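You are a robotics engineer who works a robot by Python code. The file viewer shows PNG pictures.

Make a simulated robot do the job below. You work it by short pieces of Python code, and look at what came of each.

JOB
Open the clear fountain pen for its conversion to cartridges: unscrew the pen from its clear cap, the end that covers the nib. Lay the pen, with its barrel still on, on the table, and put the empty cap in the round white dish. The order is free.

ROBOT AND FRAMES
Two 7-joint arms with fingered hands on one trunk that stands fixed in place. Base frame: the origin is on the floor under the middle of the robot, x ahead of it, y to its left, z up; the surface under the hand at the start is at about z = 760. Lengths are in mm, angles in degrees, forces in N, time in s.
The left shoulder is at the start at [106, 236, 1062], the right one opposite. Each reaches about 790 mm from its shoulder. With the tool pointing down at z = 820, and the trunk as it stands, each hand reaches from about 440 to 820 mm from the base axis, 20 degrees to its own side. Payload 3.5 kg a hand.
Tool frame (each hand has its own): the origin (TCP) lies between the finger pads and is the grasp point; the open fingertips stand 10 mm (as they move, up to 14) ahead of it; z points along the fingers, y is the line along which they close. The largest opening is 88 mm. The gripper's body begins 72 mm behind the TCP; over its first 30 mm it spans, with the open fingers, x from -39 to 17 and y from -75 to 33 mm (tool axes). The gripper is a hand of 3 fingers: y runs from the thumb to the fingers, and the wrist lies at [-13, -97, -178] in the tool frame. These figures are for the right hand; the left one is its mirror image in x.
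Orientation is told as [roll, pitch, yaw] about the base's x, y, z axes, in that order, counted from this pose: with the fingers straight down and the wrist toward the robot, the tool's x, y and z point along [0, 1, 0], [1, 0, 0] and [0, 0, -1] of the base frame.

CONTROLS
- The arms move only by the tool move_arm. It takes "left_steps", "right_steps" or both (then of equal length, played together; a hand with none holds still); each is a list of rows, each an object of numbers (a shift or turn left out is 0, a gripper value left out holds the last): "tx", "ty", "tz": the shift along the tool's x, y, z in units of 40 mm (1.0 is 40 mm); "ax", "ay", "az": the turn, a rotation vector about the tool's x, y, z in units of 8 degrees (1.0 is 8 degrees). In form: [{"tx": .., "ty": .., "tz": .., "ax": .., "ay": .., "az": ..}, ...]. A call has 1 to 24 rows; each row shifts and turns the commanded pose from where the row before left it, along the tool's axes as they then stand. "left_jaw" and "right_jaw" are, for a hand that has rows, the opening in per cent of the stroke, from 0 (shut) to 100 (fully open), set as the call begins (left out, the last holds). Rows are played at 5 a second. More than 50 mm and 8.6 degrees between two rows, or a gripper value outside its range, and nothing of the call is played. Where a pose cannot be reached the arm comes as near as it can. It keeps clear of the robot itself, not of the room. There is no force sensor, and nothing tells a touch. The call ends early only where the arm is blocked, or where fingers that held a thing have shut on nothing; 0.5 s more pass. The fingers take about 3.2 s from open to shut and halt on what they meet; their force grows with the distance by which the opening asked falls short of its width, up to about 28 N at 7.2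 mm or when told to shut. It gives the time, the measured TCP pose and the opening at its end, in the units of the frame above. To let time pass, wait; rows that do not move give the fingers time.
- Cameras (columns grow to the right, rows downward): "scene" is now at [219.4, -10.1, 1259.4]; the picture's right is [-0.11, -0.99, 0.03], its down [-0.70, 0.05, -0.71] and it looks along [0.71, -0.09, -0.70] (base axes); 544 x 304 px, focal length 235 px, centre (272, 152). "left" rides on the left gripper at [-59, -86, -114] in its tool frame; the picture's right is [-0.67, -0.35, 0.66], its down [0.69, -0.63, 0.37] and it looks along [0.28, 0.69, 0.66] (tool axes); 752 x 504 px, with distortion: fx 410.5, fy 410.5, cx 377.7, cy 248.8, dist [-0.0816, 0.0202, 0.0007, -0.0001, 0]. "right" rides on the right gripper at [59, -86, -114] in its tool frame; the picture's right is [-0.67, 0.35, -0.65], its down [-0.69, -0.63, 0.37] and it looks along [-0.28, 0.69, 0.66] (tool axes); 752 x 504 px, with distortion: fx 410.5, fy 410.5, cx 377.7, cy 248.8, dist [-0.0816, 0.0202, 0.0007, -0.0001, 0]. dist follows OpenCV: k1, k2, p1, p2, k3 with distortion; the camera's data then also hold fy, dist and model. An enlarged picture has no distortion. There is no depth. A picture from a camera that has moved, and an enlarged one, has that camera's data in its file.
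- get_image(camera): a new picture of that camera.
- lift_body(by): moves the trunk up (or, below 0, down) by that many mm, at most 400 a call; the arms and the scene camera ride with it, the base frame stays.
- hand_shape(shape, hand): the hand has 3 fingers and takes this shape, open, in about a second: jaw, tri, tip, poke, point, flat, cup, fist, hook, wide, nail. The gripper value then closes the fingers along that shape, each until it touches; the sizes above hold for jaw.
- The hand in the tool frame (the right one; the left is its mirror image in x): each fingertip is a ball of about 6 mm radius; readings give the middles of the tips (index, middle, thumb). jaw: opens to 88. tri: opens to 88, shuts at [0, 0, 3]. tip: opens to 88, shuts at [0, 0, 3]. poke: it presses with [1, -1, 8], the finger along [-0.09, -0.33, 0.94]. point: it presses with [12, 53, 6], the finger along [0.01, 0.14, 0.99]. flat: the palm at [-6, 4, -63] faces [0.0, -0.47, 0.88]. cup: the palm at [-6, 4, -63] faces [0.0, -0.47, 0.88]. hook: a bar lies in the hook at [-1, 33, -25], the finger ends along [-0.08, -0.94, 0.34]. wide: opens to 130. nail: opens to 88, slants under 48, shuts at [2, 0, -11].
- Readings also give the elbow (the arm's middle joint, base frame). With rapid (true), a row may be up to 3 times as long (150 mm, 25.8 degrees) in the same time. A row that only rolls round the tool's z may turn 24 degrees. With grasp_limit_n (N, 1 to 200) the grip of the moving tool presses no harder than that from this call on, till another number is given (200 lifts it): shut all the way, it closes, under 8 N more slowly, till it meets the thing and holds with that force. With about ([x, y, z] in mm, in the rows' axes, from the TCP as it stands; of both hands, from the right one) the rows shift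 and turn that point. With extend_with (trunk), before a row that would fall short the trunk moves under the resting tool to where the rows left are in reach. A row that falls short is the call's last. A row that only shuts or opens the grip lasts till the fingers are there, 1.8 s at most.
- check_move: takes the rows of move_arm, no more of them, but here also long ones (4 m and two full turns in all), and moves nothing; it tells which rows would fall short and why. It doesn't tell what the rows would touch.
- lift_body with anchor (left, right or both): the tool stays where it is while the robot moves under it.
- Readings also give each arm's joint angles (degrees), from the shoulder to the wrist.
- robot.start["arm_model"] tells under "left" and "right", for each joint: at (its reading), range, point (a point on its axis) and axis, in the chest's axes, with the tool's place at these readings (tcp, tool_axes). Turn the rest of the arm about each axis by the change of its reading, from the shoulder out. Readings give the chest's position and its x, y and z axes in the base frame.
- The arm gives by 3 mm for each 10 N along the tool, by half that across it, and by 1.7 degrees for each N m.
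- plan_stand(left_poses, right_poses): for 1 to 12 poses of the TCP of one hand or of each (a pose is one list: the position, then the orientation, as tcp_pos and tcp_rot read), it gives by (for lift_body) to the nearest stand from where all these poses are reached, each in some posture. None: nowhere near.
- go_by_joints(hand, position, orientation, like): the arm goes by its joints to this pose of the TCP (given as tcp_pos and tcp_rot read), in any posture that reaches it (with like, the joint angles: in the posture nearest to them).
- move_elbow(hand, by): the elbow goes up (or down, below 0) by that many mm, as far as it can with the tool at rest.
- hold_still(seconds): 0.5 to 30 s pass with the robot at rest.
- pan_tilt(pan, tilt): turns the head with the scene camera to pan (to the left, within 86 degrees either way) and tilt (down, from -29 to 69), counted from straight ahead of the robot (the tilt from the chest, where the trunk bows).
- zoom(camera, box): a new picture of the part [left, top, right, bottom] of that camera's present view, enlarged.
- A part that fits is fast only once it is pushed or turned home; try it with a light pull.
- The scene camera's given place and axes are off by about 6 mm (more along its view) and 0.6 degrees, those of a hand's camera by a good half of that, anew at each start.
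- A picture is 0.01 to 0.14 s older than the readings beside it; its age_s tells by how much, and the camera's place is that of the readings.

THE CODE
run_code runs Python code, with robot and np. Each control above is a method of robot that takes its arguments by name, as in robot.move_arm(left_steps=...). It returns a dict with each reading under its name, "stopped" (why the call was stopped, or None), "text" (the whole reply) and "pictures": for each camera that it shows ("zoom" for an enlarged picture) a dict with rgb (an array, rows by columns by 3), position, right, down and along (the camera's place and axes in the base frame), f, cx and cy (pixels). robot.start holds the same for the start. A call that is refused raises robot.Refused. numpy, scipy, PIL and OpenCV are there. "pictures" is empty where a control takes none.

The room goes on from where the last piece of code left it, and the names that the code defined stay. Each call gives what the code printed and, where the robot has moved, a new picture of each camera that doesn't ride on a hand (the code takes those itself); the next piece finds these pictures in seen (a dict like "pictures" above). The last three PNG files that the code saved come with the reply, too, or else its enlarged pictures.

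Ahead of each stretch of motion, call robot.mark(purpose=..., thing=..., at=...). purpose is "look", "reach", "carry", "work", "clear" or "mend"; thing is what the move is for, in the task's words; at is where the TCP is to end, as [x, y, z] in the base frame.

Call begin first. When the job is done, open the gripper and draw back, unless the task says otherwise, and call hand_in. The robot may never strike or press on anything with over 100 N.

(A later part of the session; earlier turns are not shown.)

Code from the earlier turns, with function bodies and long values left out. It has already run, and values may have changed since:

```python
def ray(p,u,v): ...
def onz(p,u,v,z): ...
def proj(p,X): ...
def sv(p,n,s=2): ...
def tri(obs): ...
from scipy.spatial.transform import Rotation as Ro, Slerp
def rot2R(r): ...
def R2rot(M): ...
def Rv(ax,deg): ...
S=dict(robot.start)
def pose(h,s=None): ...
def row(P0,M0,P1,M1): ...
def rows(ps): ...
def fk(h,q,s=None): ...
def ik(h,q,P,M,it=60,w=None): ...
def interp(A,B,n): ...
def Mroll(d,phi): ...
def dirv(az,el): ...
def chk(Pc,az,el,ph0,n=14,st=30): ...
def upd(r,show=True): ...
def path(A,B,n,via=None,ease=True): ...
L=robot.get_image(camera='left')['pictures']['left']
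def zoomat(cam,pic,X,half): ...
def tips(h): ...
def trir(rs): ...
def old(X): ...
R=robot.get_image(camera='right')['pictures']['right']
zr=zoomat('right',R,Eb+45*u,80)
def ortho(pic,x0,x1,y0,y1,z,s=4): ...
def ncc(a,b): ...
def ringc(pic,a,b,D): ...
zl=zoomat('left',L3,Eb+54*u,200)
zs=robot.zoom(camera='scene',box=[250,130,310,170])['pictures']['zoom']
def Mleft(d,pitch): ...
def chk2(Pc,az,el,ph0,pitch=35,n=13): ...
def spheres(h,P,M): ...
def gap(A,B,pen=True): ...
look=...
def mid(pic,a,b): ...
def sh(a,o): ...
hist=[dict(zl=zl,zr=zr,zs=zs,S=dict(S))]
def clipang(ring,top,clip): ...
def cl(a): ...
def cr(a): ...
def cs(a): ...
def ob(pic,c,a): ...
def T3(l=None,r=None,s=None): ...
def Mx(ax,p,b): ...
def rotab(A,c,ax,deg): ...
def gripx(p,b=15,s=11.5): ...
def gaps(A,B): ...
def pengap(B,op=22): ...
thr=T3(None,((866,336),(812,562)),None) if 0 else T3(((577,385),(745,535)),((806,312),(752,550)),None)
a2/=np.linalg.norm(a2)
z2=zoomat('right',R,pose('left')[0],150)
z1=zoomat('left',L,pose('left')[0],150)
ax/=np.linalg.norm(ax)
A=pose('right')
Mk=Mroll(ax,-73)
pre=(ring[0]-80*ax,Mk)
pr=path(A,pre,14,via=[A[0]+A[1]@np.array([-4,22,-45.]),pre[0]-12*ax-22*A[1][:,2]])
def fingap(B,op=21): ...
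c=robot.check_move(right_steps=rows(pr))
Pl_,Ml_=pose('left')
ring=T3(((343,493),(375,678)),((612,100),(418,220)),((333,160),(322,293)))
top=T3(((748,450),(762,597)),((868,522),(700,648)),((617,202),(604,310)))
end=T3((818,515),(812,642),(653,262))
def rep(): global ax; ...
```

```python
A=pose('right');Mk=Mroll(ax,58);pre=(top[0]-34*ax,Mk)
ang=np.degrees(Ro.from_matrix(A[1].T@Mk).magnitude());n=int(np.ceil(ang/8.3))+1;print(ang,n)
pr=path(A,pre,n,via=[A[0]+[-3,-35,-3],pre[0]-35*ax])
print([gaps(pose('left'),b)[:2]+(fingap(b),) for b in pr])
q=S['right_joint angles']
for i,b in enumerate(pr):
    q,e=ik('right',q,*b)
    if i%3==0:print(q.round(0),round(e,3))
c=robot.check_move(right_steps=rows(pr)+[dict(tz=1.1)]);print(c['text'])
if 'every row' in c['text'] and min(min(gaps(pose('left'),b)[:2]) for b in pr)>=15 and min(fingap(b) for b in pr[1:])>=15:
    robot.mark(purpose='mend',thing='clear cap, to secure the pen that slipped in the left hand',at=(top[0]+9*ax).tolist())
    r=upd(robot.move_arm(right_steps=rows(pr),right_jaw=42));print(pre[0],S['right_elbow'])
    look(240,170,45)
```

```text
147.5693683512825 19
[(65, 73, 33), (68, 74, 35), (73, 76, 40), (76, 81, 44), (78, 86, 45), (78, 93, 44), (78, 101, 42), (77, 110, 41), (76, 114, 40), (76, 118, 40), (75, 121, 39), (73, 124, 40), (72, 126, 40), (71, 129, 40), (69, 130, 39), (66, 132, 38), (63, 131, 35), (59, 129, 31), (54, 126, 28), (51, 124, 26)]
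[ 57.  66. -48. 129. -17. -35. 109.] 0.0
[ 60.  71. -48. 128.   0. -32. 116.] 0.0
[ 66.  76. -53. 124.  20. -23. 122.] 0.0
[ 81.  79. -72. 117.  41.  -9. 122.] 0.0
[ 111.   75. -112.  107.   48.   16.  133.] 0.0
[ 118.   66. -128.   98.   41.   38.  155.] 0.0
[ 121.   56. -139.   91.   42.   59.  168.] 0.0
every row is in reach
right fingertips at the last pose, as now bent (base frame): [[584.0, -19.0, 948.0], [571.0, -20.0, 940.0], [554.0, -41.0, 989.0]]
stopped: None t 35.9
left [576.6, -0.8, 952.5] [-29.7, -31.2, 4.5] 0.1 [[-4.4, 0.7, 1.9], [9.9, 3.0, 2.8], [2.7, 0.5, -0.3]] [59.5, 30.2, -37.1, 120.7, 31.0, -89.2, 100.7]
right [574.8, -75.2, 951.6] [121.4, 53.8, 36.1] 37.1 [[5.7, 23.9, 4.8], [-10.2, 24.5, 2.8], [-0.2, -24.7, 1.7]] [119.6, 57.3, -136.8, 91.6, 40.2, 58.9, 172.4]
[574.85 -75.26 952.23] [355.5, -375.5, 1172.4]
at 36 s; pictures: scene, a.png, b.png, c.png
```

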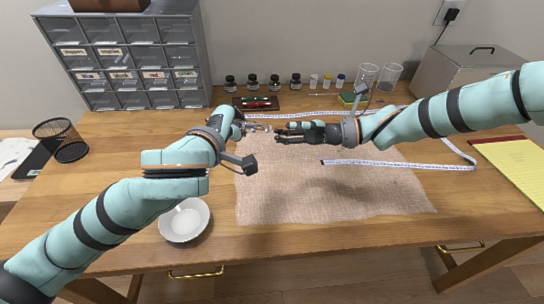

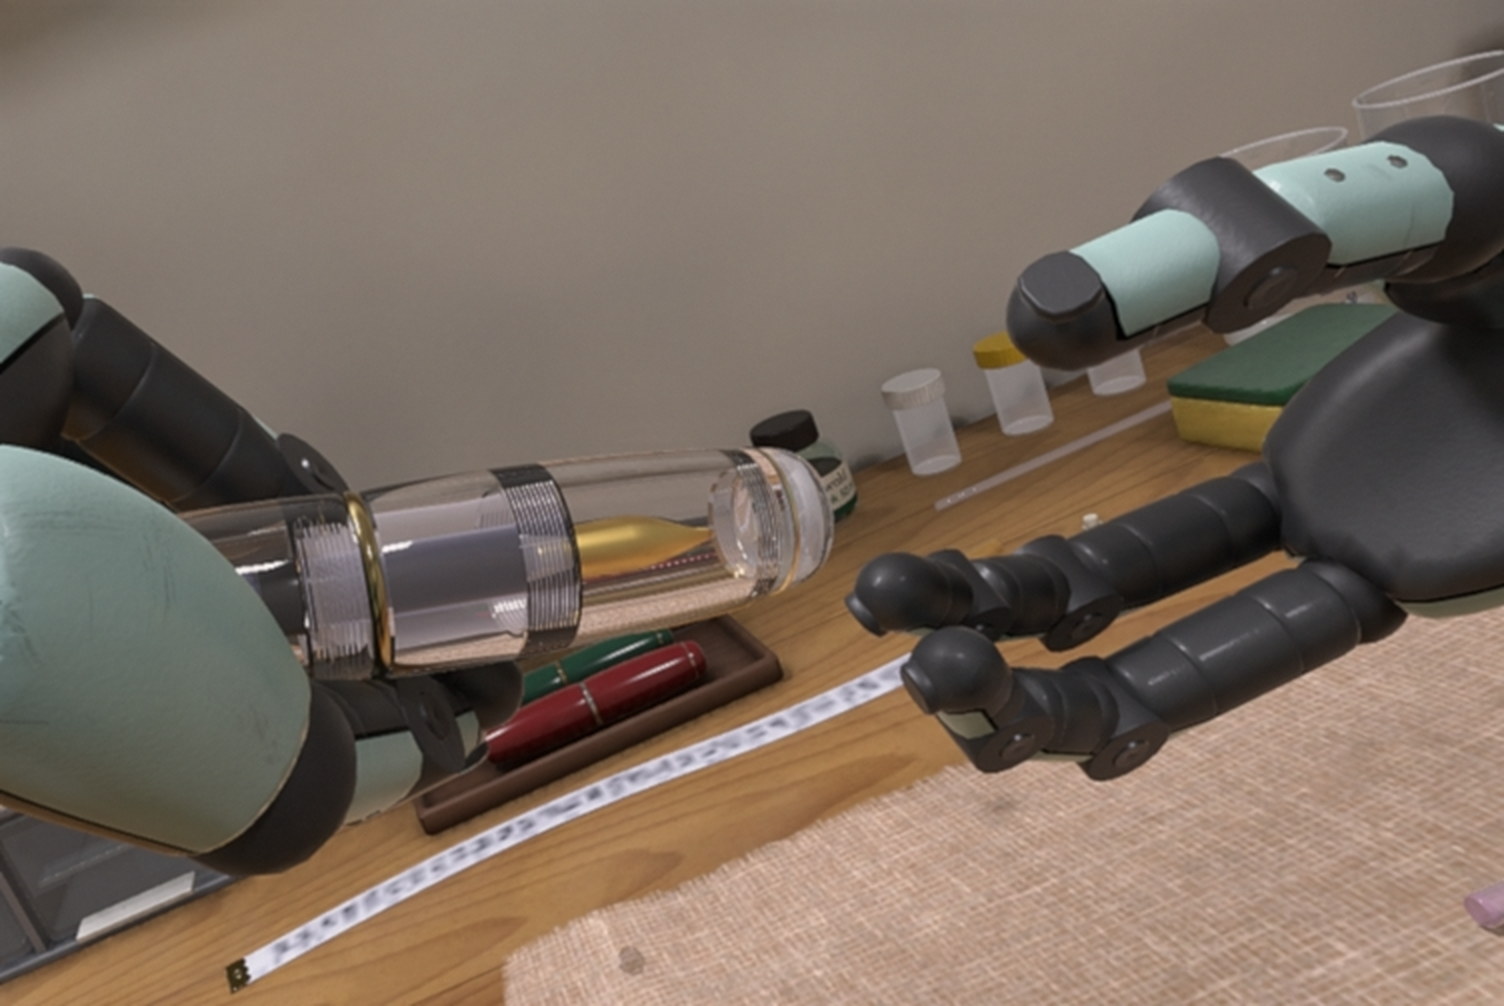

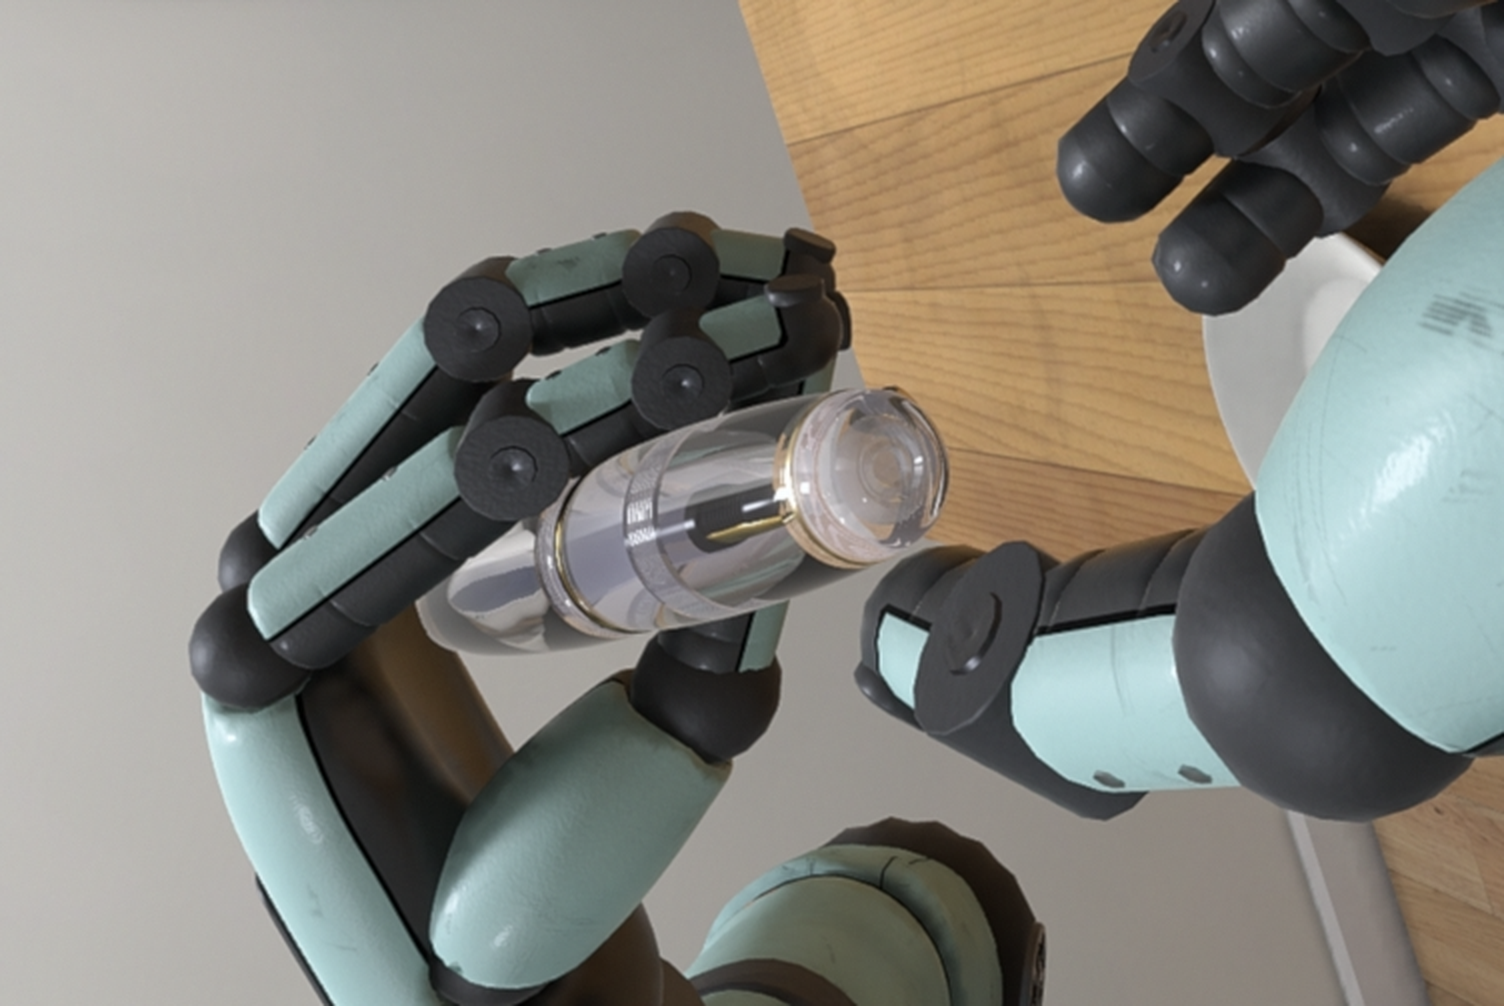

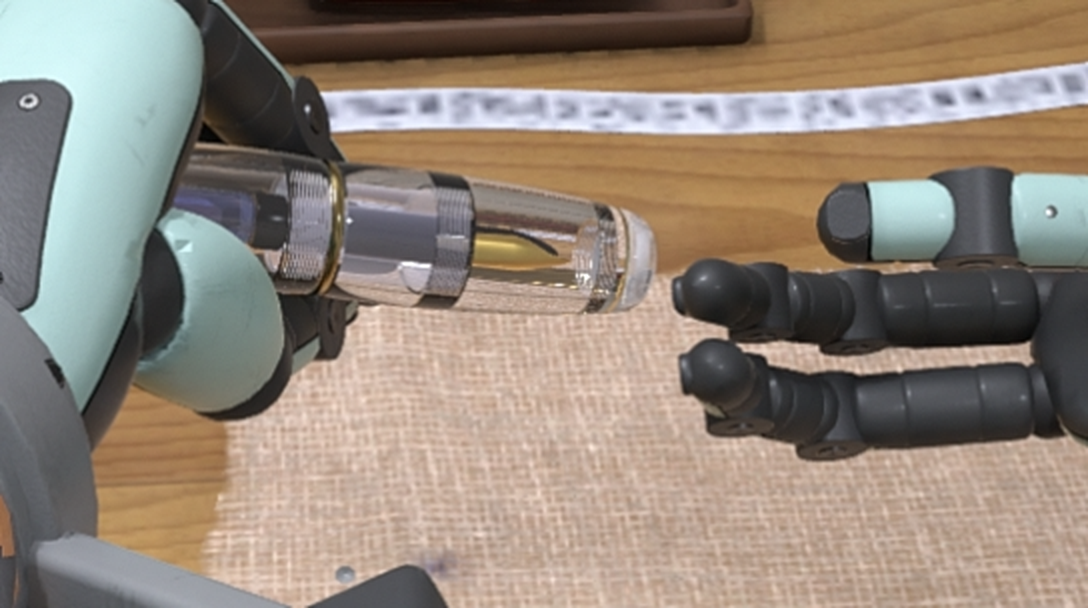

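```python
ring=T3(((350,492),(382,678)),((592,476),(648,632)),((332,160),(322,294)))
top=T3(((760,448),(775,597)),((828,397),(880,565)),((618,206),(605,313)))
end=T3((830,513),(884,468),(655,266))
rep();P,M=pose('right');print(end,M.T@(end[0]-P))
for ph in range(-40,41,10):
    X=top[0]+11.3*(M@Rv([0,0,1],ph))[:,1];print(ph,(proj(zr,X)*2).round(),end='; ')
z2=zoomat('right',R,top[0],60);sv(z2,'b.png')
```

```text
ring (array([560.06,   2.74, 979.08]), [0.7, 1.1, 1.2]) [array([-11.23,  -0.1 , -29.43]), array([-0.06, -2.08, 83.92])]
top (array([566.78, -42.3 , 963.69]), [0.6, 0.4, 0.9]) [array([-43.36,  -5.37,   5.93]), array([-1.33, -2.14, 35.86])]
48.073207975456484
[-0.14  0.94  0.32] [array([ 0.67,  0.11, -0.74]), array([0.03, 0.  , 1.  ])]
(array([567.55, -49.47, 961.77]), [0.4, 1.4, 1.2]) [-1.52 -2.71 28.43]
-40 [838. 371.]; -30 [855. 372.]; -20 [870. 377.]; -10 [885. 385.]; 0 [899. 395.]; 10 [912. 408.]; 20 [922. 423.]; 30 [931. 440.]; 40 [937. 458.];
at 36 s; pictures: b.png
```

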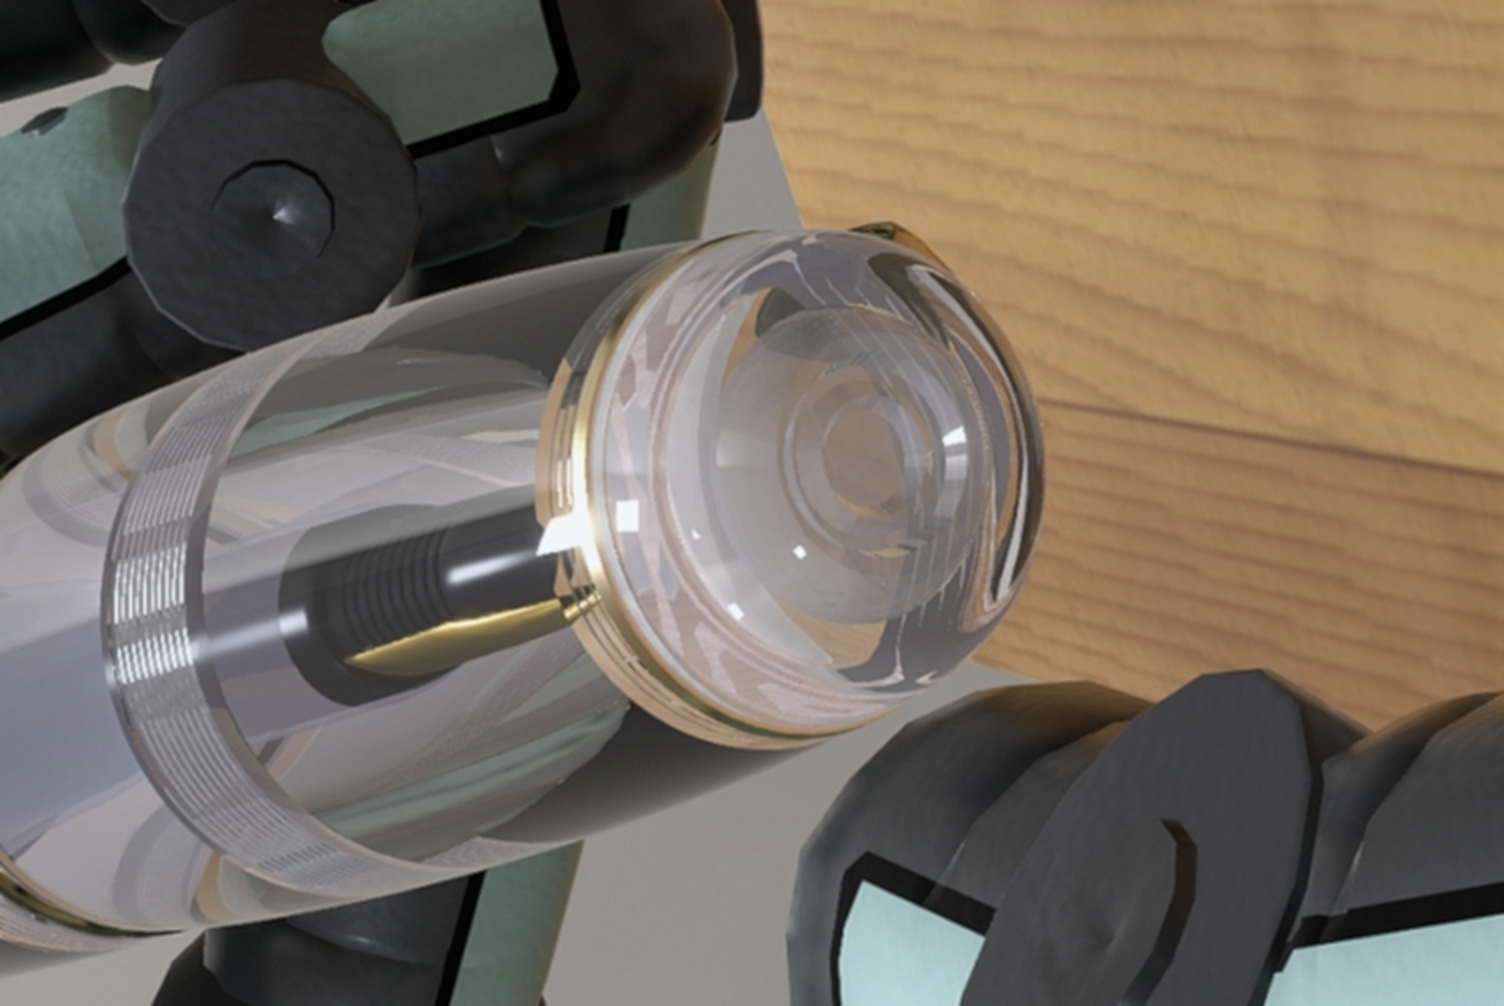

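```python
P,M=pose('right');print([M.T@(t-P) for t in tips('left')])
T=P+M@np.array([.9,-1.4,44.5]);rw=rows(path((P,M),(T,M),8))
c=robot.check_move(right_steps=rw);print(c['text'])
if 'every row' in c['text']:
    r=upd(robot.move_arm(right_steps=rw));P,M=pose('right');e=M.T@(T-P);print(e)
    print('cap in right',M.T@(top[0]-P))
    if np.abs(e[:2]).max()<1.8:
        r=upd(robot.move_arm(right_steps=[{}]*5,right_jaw=0,grasp_limit_n=10))
    look(240,150,45)
```

```text
[array([ 1.97, 24.05, 65.43]), array([ 3.38, 35.27, 74.54]), array([ 1.19, 27.82, 71.79])]
every row is in reach
right fingertips at the last pose, as now bent (base frame): [[582.0, -20.0, 952.0], [570.0, -21.0, 943.0], [555.0, -39.0, 988.0]]
stopped: None t 37.8
left [579.2, -0.2, 952.5] [-29.7, -31.2, 4.5] 0.1 [[-4.4, 0.7, 1.9], [9.9, 3.0, 2.8], [2.7, 0.5, -0.3]] [59.7, 30.2, -36.9, 120.8, 31.3, -89.6, 100.7]
right [568.4, -31.8, 969.2] [121.5, 53.8, 36.2] 37.1 [[5.7, 23.9, 4.8], [-10.2, 24.5, 2.8], [-0.2, -24.7, 1.7]] [123.3, 54.4, -135.4, 95.3, 47.7, 53.1, 172.1]
[-1.79  0.75 -2.64]
cap in right [ -4.02   0.01 -11.28]
stopped: None t 40.0
left [579.1, -0.2, 952.6] [-29.7, -31.2, 4.5] 0.1 [[-4.4, 0.7, 1.9], [9.9, 3.0, 2.8], [2.7, 0.5, -0.3]] [59.7, 30.2, -36.9, 120.8, 31.3, -89.6, 100.8]
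right [568.3, -32.1, 969.0] [121.5, 53.8, 36.1] 13.0 [[6.0, 9.1, 3.6], [-9.3, 11.3, 4.5], [-0.4, -16.5, 1.3]] [123.3, 54.4, -135.5, 95.3, 47.6, 53.1, 172.1]
at 40 s; pictures: scene, a.png, b.png, c.png
```

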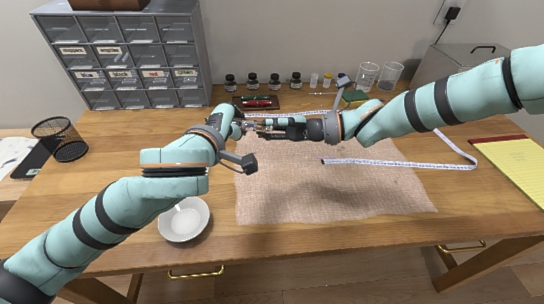

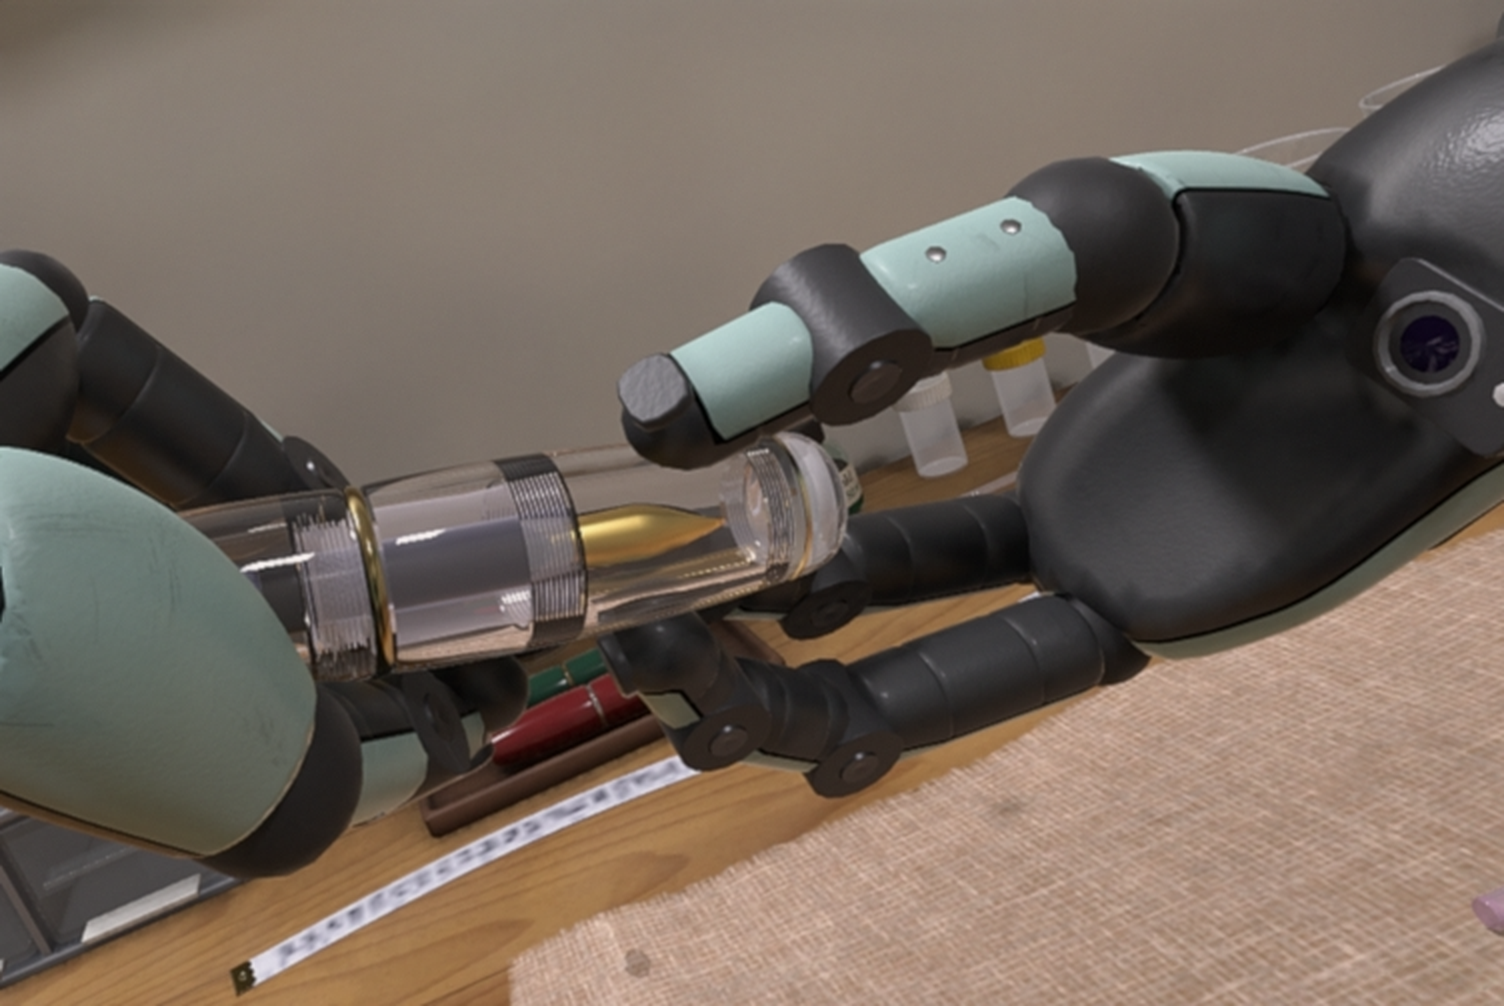

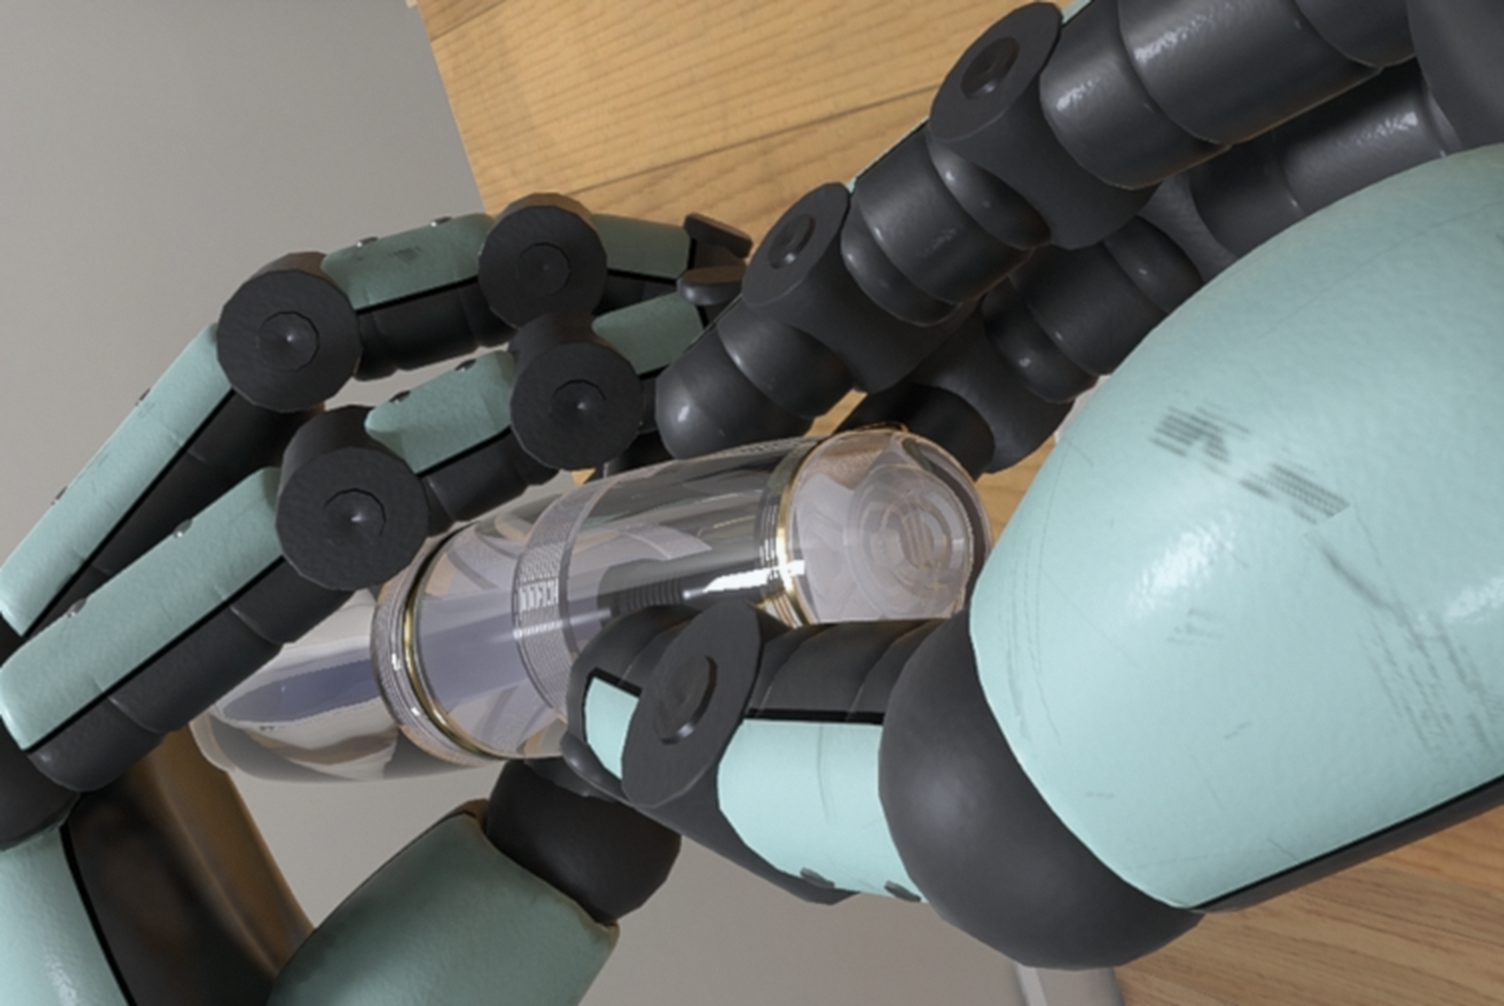

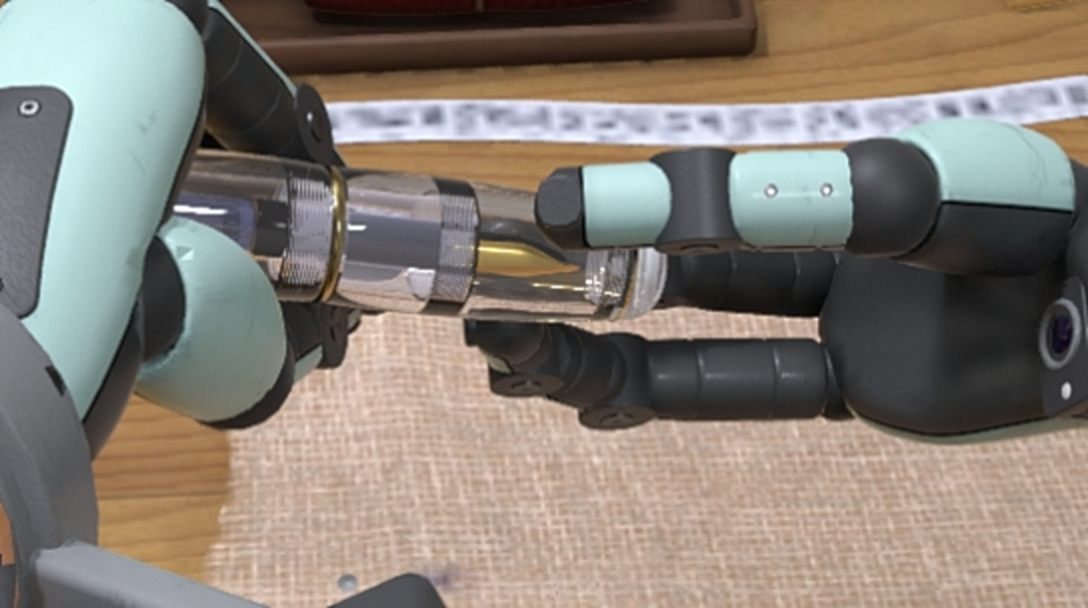

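```python
A=pose('right')
for Pc in [(568,-55,970),(530,-55,970)]:
  for az in(-8,2,12):
    for el in (5,15,25):
      for ph0 in (30,-10):
        Pc=np.array(Pc,float);d=dirv(az,el);q=np.array(S['right_joint angles']);j6a=[]
        for P_,M_ in interp(A,(Pc,Mroll(d,ph0)),10): q,e0=ik('right',q,P_,M_,20);j6a.append(q[5])
        q0=q;j6=[];mx=0
        for ph in range(0,451,15):
            qp=q;q,e=ik('right',q,Pc,Mroll(d,ph0-ph),20)
            if e>.01 or q[6]<-168 or abs(q[4])>160:break
            j6.append(q[5]);mx=max(mx,abs(q-qp).max())
        print(Pc,az,el,ph0,q0.round(0),round(e0,3),ph-15,(round(min(j6)),round(max(j6)),round(mx)) if j6 else None,qp.round(0))
```

```text
[568. -55. 970.] -8 5 30 [ 121.   67. -122.  106.   59.   20.  144.] 0.0 180 (17, 161, 30) [ 89.  28. -70.  25. -68. 161. -50.]
[568. -55. 970.] -8 5 -10 [  98.   68. -104.  104.   70.   38.   79.] 0.0 135 (38, 155, 26) [ 89.  29. -77.  27. -54. 155. -42.]
[568. -55. 970.] -8 15 30 [ 125.   67. -123.  107.   33.   10.  172.] 0.0 405 (4, 158, 30) [  49.   47.  -26.  103.  -87.   33. -158.]
[568. -55. 970.] -8 15 -10 [ 101.   70. -102.  106.   69.   25.   83.] 0.0 360 (21, 156, 33) [  57.   58.  -40.  105.  -77.   21. -150.]
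[568. -55. 970.] -8 25 30 [ 139.   60. -137.  108.   38.    9.  172.] 0.0 405 (2, 151, 29) [  60.   59.  -39.  105.  -88.   28. -150.]
[568. -55. 970.] -8 25 -10 [103.  72. -99. 107.  62.  12.  93.] 0.001 360 (12, 149, 32) [  71.   67.  -56.  107.  -80.   18. -140.]
[568. -55. 970.] 2 5 30 [ 126.   66. -128.  114.  112.   21.   96.] 0.0 390 (10, 125, 47) [  58.   62.  -47.  113. -156.   11.  -50.]
[568. -55. 970.] 2 5 -10 [ 102.   68. -109.  112.   97.   43.   52.] 0.0 375 (-6, 123, 29) [  49.   53.  -39.  106. -160.   -6.  -67.]
[568. -55. 970.] 2 15 30 [ 116.   72. -108.  115.   45.  -12.  172.] 0.0 435 (-41, 129, 25) [  67.   63.  -62.  102. -122.  -27. -104.]
[568. -55. 970.] 2 15 -10 [ 109.   70. -113.  114.  107.   33.   46.] 0.0 345 (17, 119, 26) [  79.   71.  -69.  116. -159.   17.  -37.]
[568. -55. 970.] 2 25 30 [ 135.   65. -127.  114.   51.  -10.  172.] 0.0 435 (-35, 128, 22) [  77.   68.  -71.  105. -124.  -20. -104.]
[568. -55. 970.] 2 25 -10 [ 121.   68. -123.  115.  118.   27.   40.] 0.0 375 (5, 117, 22) [  71.   68.  -60.  111. -160.    5.  -65.]
[568. -55. 970.] 12 5 30 [ 138.   57. -144.  120.  131.   39.   83.] 0.0 435 (-103, 111, 18) [ 116.   51. -139.  106.  -39.  -95. -110.]
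[568. -55. 970.] 12 5 -10 [ 112.   64. -122.  118.  113.   60.   33.] 0.0 435 (-122, 104, 25) [ 113.   44. -141.   88.  -48. -116. -118.]
[568. -55. 970.] 12 15 30 [ 85.  70. -68. 121.  57. -43. 169.] 0.001 435 (-43, 112, 21) [  47.   51.  -35.  109. -159.   -2.  -95.]
[568. -55. 970.] 12 15 -10 [ 124.   63. -131.  120.  122.   54.   32.] 0.001 315 (15, 101, 62) [ 119.   70. -109.  120. -152.   26.    2.]
[568. -55. 970.] 12 25 30 [112.  70. -96. 120.  63. -41. 172.] 0.0 405 (-41, 115, 30) [  57.   59.  -40.  120. -160.   38.  -83.]
[568. -55. 970.] 12 25 -10 [ 138.   57. -143.  120.  130.   50.   34.] 0.001 330 (6, 100, 50) [ 120.   70. -109.  121. -158.   34.  -12.]
[530. -55. 970.] -8 5 30 [ 120.   72. -121.  116.   74.   15.  128.] 0.0 405 (12, 132, 37) [  42.   48.  -26.  110.  -73.   23. -163.]
[530. -55. 970.] -8 5 -10 [  98.   72. -104.  113.   77.   38.   69.] 0.0 360 (11, 132, 38) [  45.   53.  -31.  112.  -75.   19. -151.]
[530. -55. 970.] -8 15 30 [ 126.   72. -122.  117.   59.    4.  147.] 0.0 405 (-4, 133, 32) [  47.   55.  -30.  113.  -88.   24. -149.]
[530. -55. 970.] -8 15 -10 [ 100.   74. -102.  115.   82.   24.   69.] 0.001 435 (-87, 128, 22) [  78.   58.  -76.   84. -130.  -75.  -98.]
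[530. -55. 970.] -8 25 30 [ 140.   66. -134.  117.   39.    1.  172.] 0.0 435 (-49, 134, 51) [  90.   71.  -90.  106. -121.  -36.  -95.]
[530. -55. 970.] -8 25 -10 [ 84.  75. -76. 117.  80.  -2.  76.] 0.001 435 (-83, 126, 22) [  89.   62.  -89.   86. -129.  -71.  -99.]
[530. -55. 970.] 2 5 30 [ 132.   67. -135.  123.  119.   28.   86.] 0.001 420 (-6, 112, 46) [  42.   52.  -35.  113. -159.   -6.  -76.]
[530. -55. 970.] 2 5 -10 [ 104.   71. -113.  121.  101.   48.   43.] 0.0 375 (-1, 110, 35) [  42.   54.  -35.  115. -159.   -1.  -73.]
[530. -55. 970.] 2 15 30 [ 98.  77. -86. 124.  57. -25. 161.] 0.0 435 (-31, 119, 23) [  53.   61.  -46.  111. -141.  -16.  -97.]
[530. -55. 970.] 2 15 -10 [ 114.   72. -119.  122.  111.   40.   38.] 0.001 360 (18, 106, 28) [  55.   66.  -45.  122. -159.   18.  -62.]
[530. -55. 970.] 2 25 30 [ 130.   71. -119.  123.   53.  -21.  172.] 0.0 435 (-26, 122, 25) [  63.   69.  -55.  114. -138.  -10. -100.]
[530. -55. 970.] 2 25 -10 [ 128.   69. -130.  124.  121.   35.   34.] 0.0 375 (11, 104, 25) [  63.   70.  -53.  120. -160.   11.  -71.]
[530. -55. 970.] 12 5 30 [ 140.   60. -144.  129.  135.   44.   73.] 0.0 435 (-109, 104, 19) [ 119.   51. -142.  115.  -35. -102. -112.]
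[530. -55. 970.] 12 5 -10 [ 113.   66. -124.  126.  113.   66.   27.] 0.001 435 (-123, 97, 25) [ 115.   46. -144.   98.  -47. -119. -124.]
[530. -55. 970.] 12 15 30 [ 146.   59. -144.  128.  153.   33.   63.] 0.0 345 (8, 97, 68) [ 127.   72. -116.  126. -143.   26.    6.]
[530. -55. 970.] 12 15 -10 [ 126.   64. -135.  128.  122.   61.   26.] 0.001 315 (6, 93, 79) [ 117.   74. -106.  129. -157.   33.    3.]
[530. -55. 970.] 12 25 30 [ 94.  72. -73. 128.  66. -56. 172.] 0.0 375 (-56, 108, 22) [  73.   68.  -53.  130. -156.   60.  -54.]
[530. -55. 970.] 12 25 -10 [ 140.   59. -145.  129.  131.   55.   27.] 0.0 315 (16, 91, 64) [ 140.   66. -128.  127. -148.   29.    6.]
at 40 s; pictures: none, as the robot has not moved
```

```python
robot.mark(purpose='mend',thing='barrel of the pen, to grip it anew between the fingertips',at=[570,-1,957])
r=upd(robot.move_arm(left_steps=[{}]*2,right_steps=[{}]*2,left_jaw=44,grasp_limit_n=14))
look(240,150,45)
```

```text
stopped: None t 41.8
left [579.1, -0.3, 952.6] [-29.7, -31.2, 4.5] 38.6 [[-4.4, 25.2, 2.9], [9.7, 25.4, 3.2], [0.0, -25.9, 2.1]] [59.7, 30.2, -36.9, 120.8, 31.3, -89.6, 100.8]
right [568.3, -32.1, 969.0] [121.5, 53.8, 36.1] 11.6 [[4.9, 9.3, 4.4], [-9.3, 10.5, 2.7], [1.2, -15.6, 2.0]] [123.3, 54.4, -135.5, 95.3, 47.6, 53.1, 172.1]
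at 42 s; pictures: scene, a.png, b.png, c.png
```

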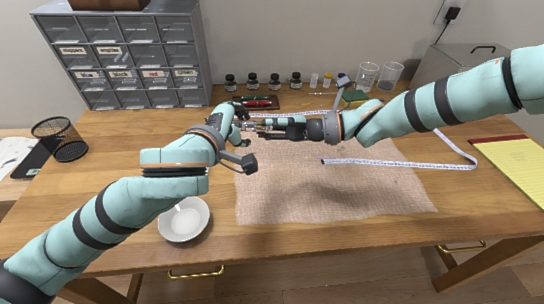

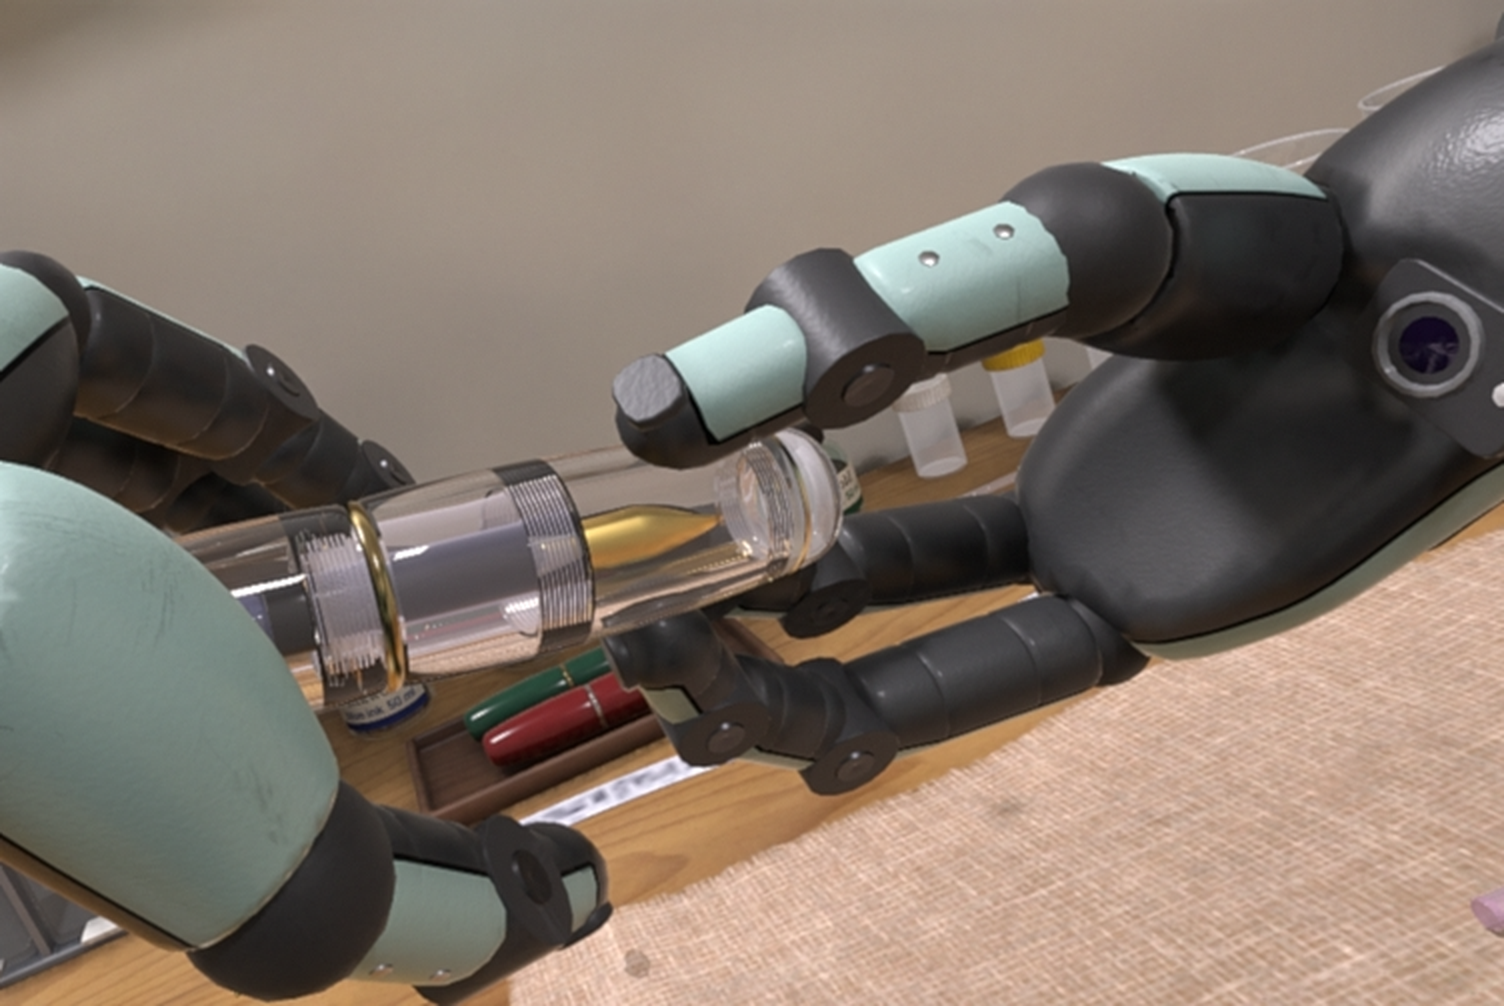

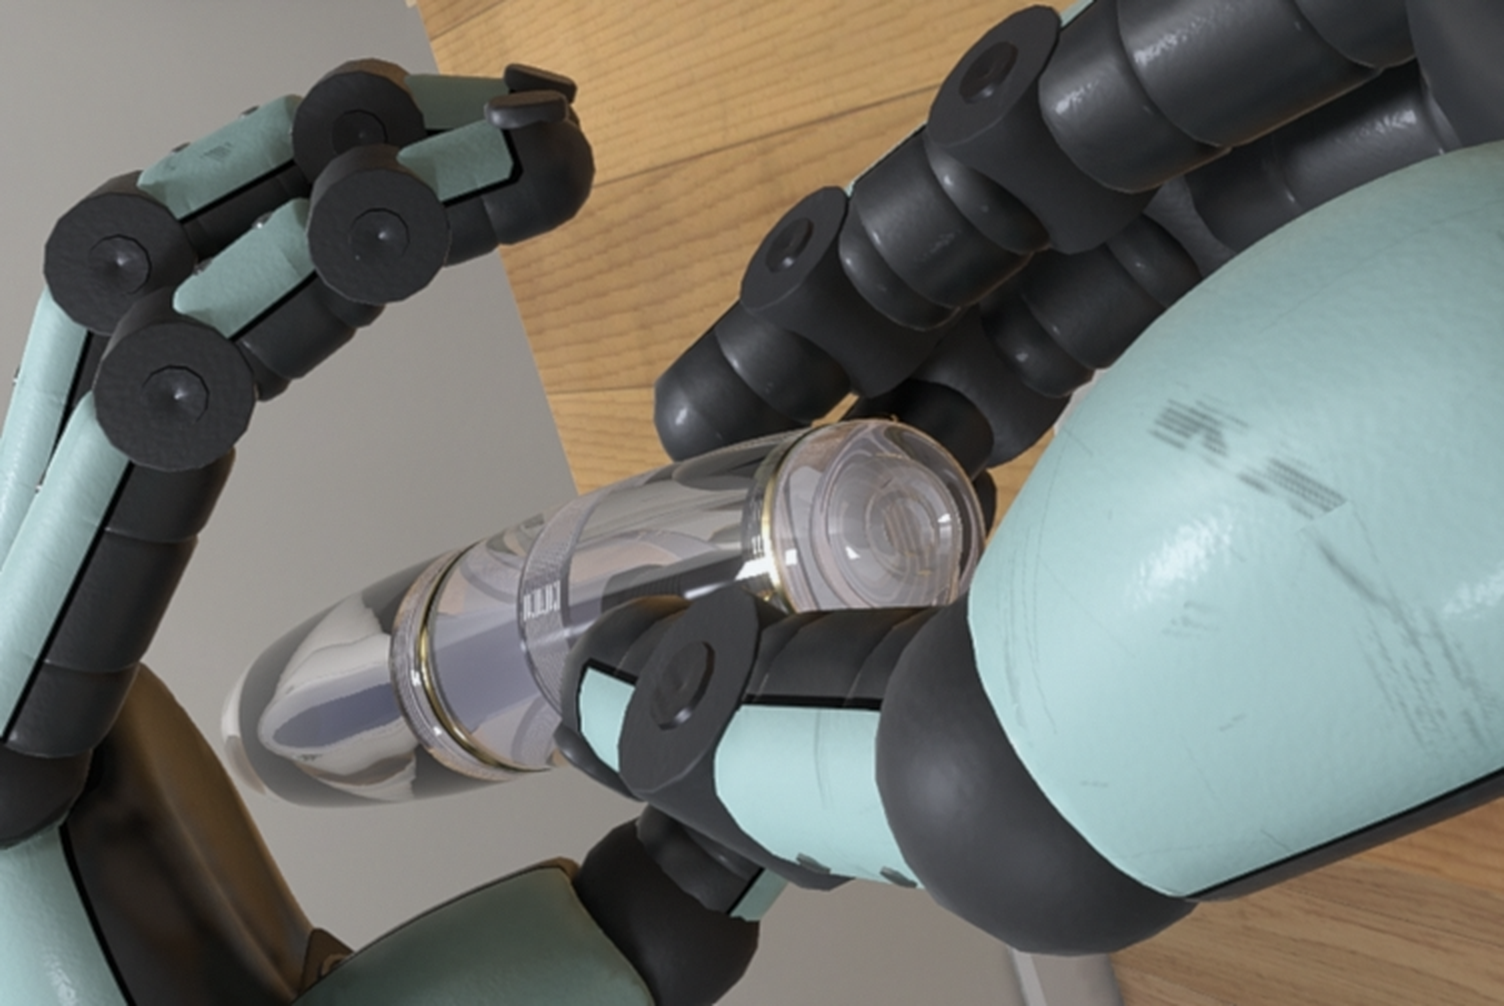

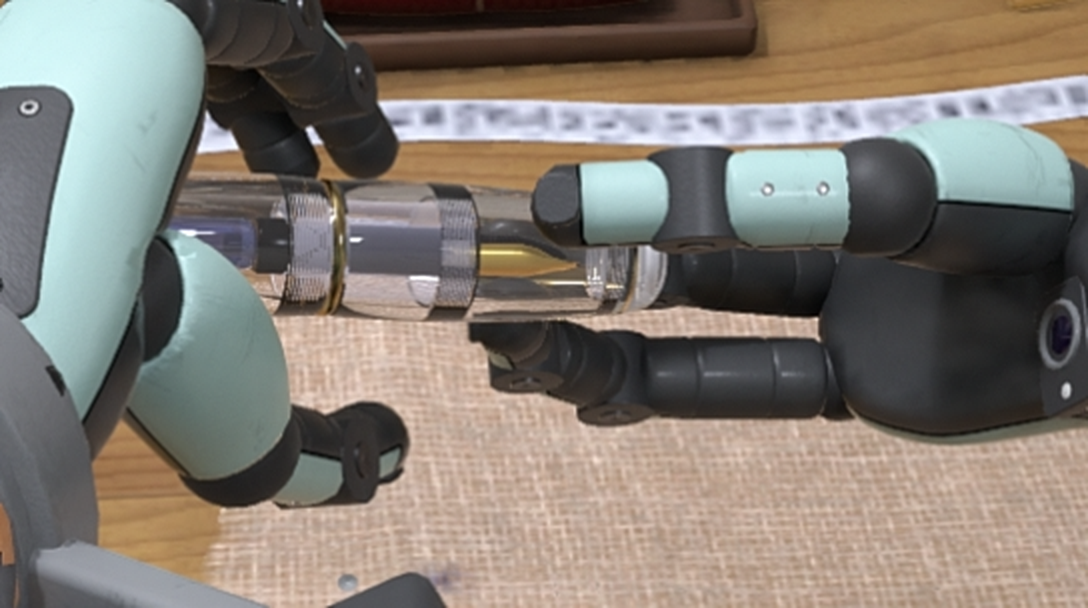

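```python
ring=T3(((352,502),(397,692)),((470,548),(525,770)),((335,181),(332,315)))
top=T3(((778,432),(800,578)),((822,428),(885,652)),None)
rep();A=pose('right');B=pose('left')
ringR=A[1].T@(ring[0]-A[0]);axR=A[1].T@ax
d=dirv(2,10);RT=(np.array([570,-52,966.]),Mroll(d,10))
MLt=Mleft(d,35);LT=(RT[0]+RT[1]@(ringR+17*axR)-MLt@np.array([0,-.5,1.5]),MLt);print(LT[0])
n=12;pr=path(A,RT,n);pl=path(B,LT,n)
for a,b in list(zip(pl,pr))[::2]:
    print([a[1].T@(b[0]+b[1]@(ringR+s*axR)-a[0]) for s in(0,52)],gaps(a,b))
c=robot.check_move(left_steps=rows(pl)+[{}]*9,right_steps=rows(pr)+[dict(az=-5)]*9);print(c['text'])
c=robot.check_move(left_steps=rows(pl),right_steps=rows(pr))
if 'every row' in c['text'] and max(ring[1])<2 and axR[2]>.985:
    robot.mark(purpose='mend',thing='barrel of the pen, to grip it anew between the fingertips',at=LT[0].tolist())
    r=upd(robot.move_arm(left_steps=rows(pl),right_steps=rows(pr)));print(r['text'].split('right_elbow')[1][:120])
    look(220,150,45)
```

```text
ring (array([558.22,   2.86, 979.15]), [1.0, 1.7, 2.0]) [array([-12.37,  -3.84, -31.35]), array([-4.18, -0.84, 37.53])]
top (array([566.39, -43.05, 966.63]), [0.7, 0.7]) [array([-46.21,  -6.44,   2.98]), array([ -2.66,  -2.81, -10.68])]
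48.27553992946611
[-0.17  0.95  0.26] [array([ 0.7 ,  0.05, -0.71]), array([-0.03,  0.04,  1.  ])]
[570.45   1.16 953.48]
[array([-12.37,  -3.84, -31.35]), array([ 24.07,  -1.04, -68.34])] (8, 82, 900)
[array([-11.25,  -4.3 , -27.43]), array([ 29.11,  -2.96, -60.2 ])] (10, 82, 905)
[array([-10.48,  -4.51, -21.75]), array([ 34.37,  -4.58, -48.06])] (14, 81, 912)
[array([-10.7 ,  -4.2 , -15.73]), array([ 37.67,  -5.06, -34.81])] (19, 81, 920)
[array([-11.99,  -3.37,  -9.61]), array([ 38.75,  -4.37, -20.94])] (24, 82, 928)
[array([-14.42,  -2.  ,  -3.62]), array([37.47, -2.47, -6.95])] (28, 82, 934)
[array([-16.98,  -0.61,   0.63]), array([34.95, -0.27,  3.29])] (32, 81, 939)
every row is in reach
left fingertips at the last pose, as now bent (base frame): [[592.0, -2.0, 966.0], [593.0, 13.0, 964.0], [549.0, 0.0, 937.0]]
right fingertips at the last pose, as now bent (base frame): [[579.0, -48.0, 967.0], [578.0, -51.0, 953.0], [555.0, -49.0, 968.0]]
at 42 s; pictures: scene
```

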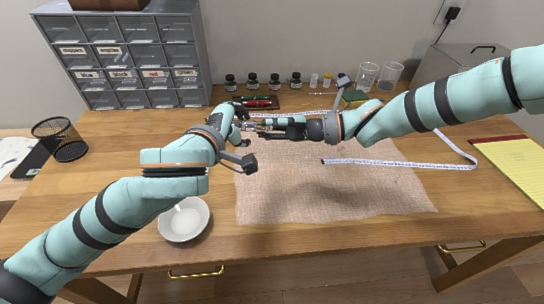

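```python
robot.mark(purpose='mend',thing='barrel of the pen, to grip it anew between the fingertips',at=LT[0].tolist())
r=upd(robot.move_arm(left_steps=rows(pl),right_steps=rows(pr)));print(r['text'].split('right_elbow')[1][:120])
look(220,150,45)
for nm,pic in(('zl',zl),('zr',zr),('zs',zs)):
    print(nm,pic['f'],'L',[(proj(pic,t)*2).round() for t in tips('left')],'R',[(proj(pic,t)*2).round() for t in tips('right')])
```

```text
stopped: None t 45.3
left [570.2, 0.8, 954.5] [-12.0, -34.4, 4.6] 38.5 [[-4.4, 25.2, 2.9], [9.7, 25.4, 3.2], [0.0, -25.9, 2.1]] [63.1, 21.2, -40.4, 119.3, 29.4, -114.5, 101.3]
right [568.4, -51.0, 965.2] [80.1, 9.9, -3.5] 12.5 [[5.9, 8.3, 3.3], [-9.3, 10.5, 2.7], [0.2, -15.3, 2.1]] [120.2, 66.8, -124.2, 115.4, 116.5, 31.6, 63.9]
: [332.7, -407.0, 1181.9]
left joints allow a turn about the tool's z of: [330.0, -50.0]
right joints allow a turn about
zl 663.8 L [array([423., 594.]), array([352., 666.]), array([565., 954.])] R [array([728., 397.]), array([830., 487.]), array([786., 454.])]
zr 998.0 L [array([495., 317.]), array([426., 353.]), array([556., 872.])] R [array([791., 331.]), array([933., 429.]), array([729., 615.])]
zs 1420.2 L [array([303., 197.]), array([219., 210.]), array([312., 501.])] R [array([581., 232.]), array([600., 304.]), array([600., 336.])]
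at 45 s; pictures: scene, a.png, b.png, c.png
```

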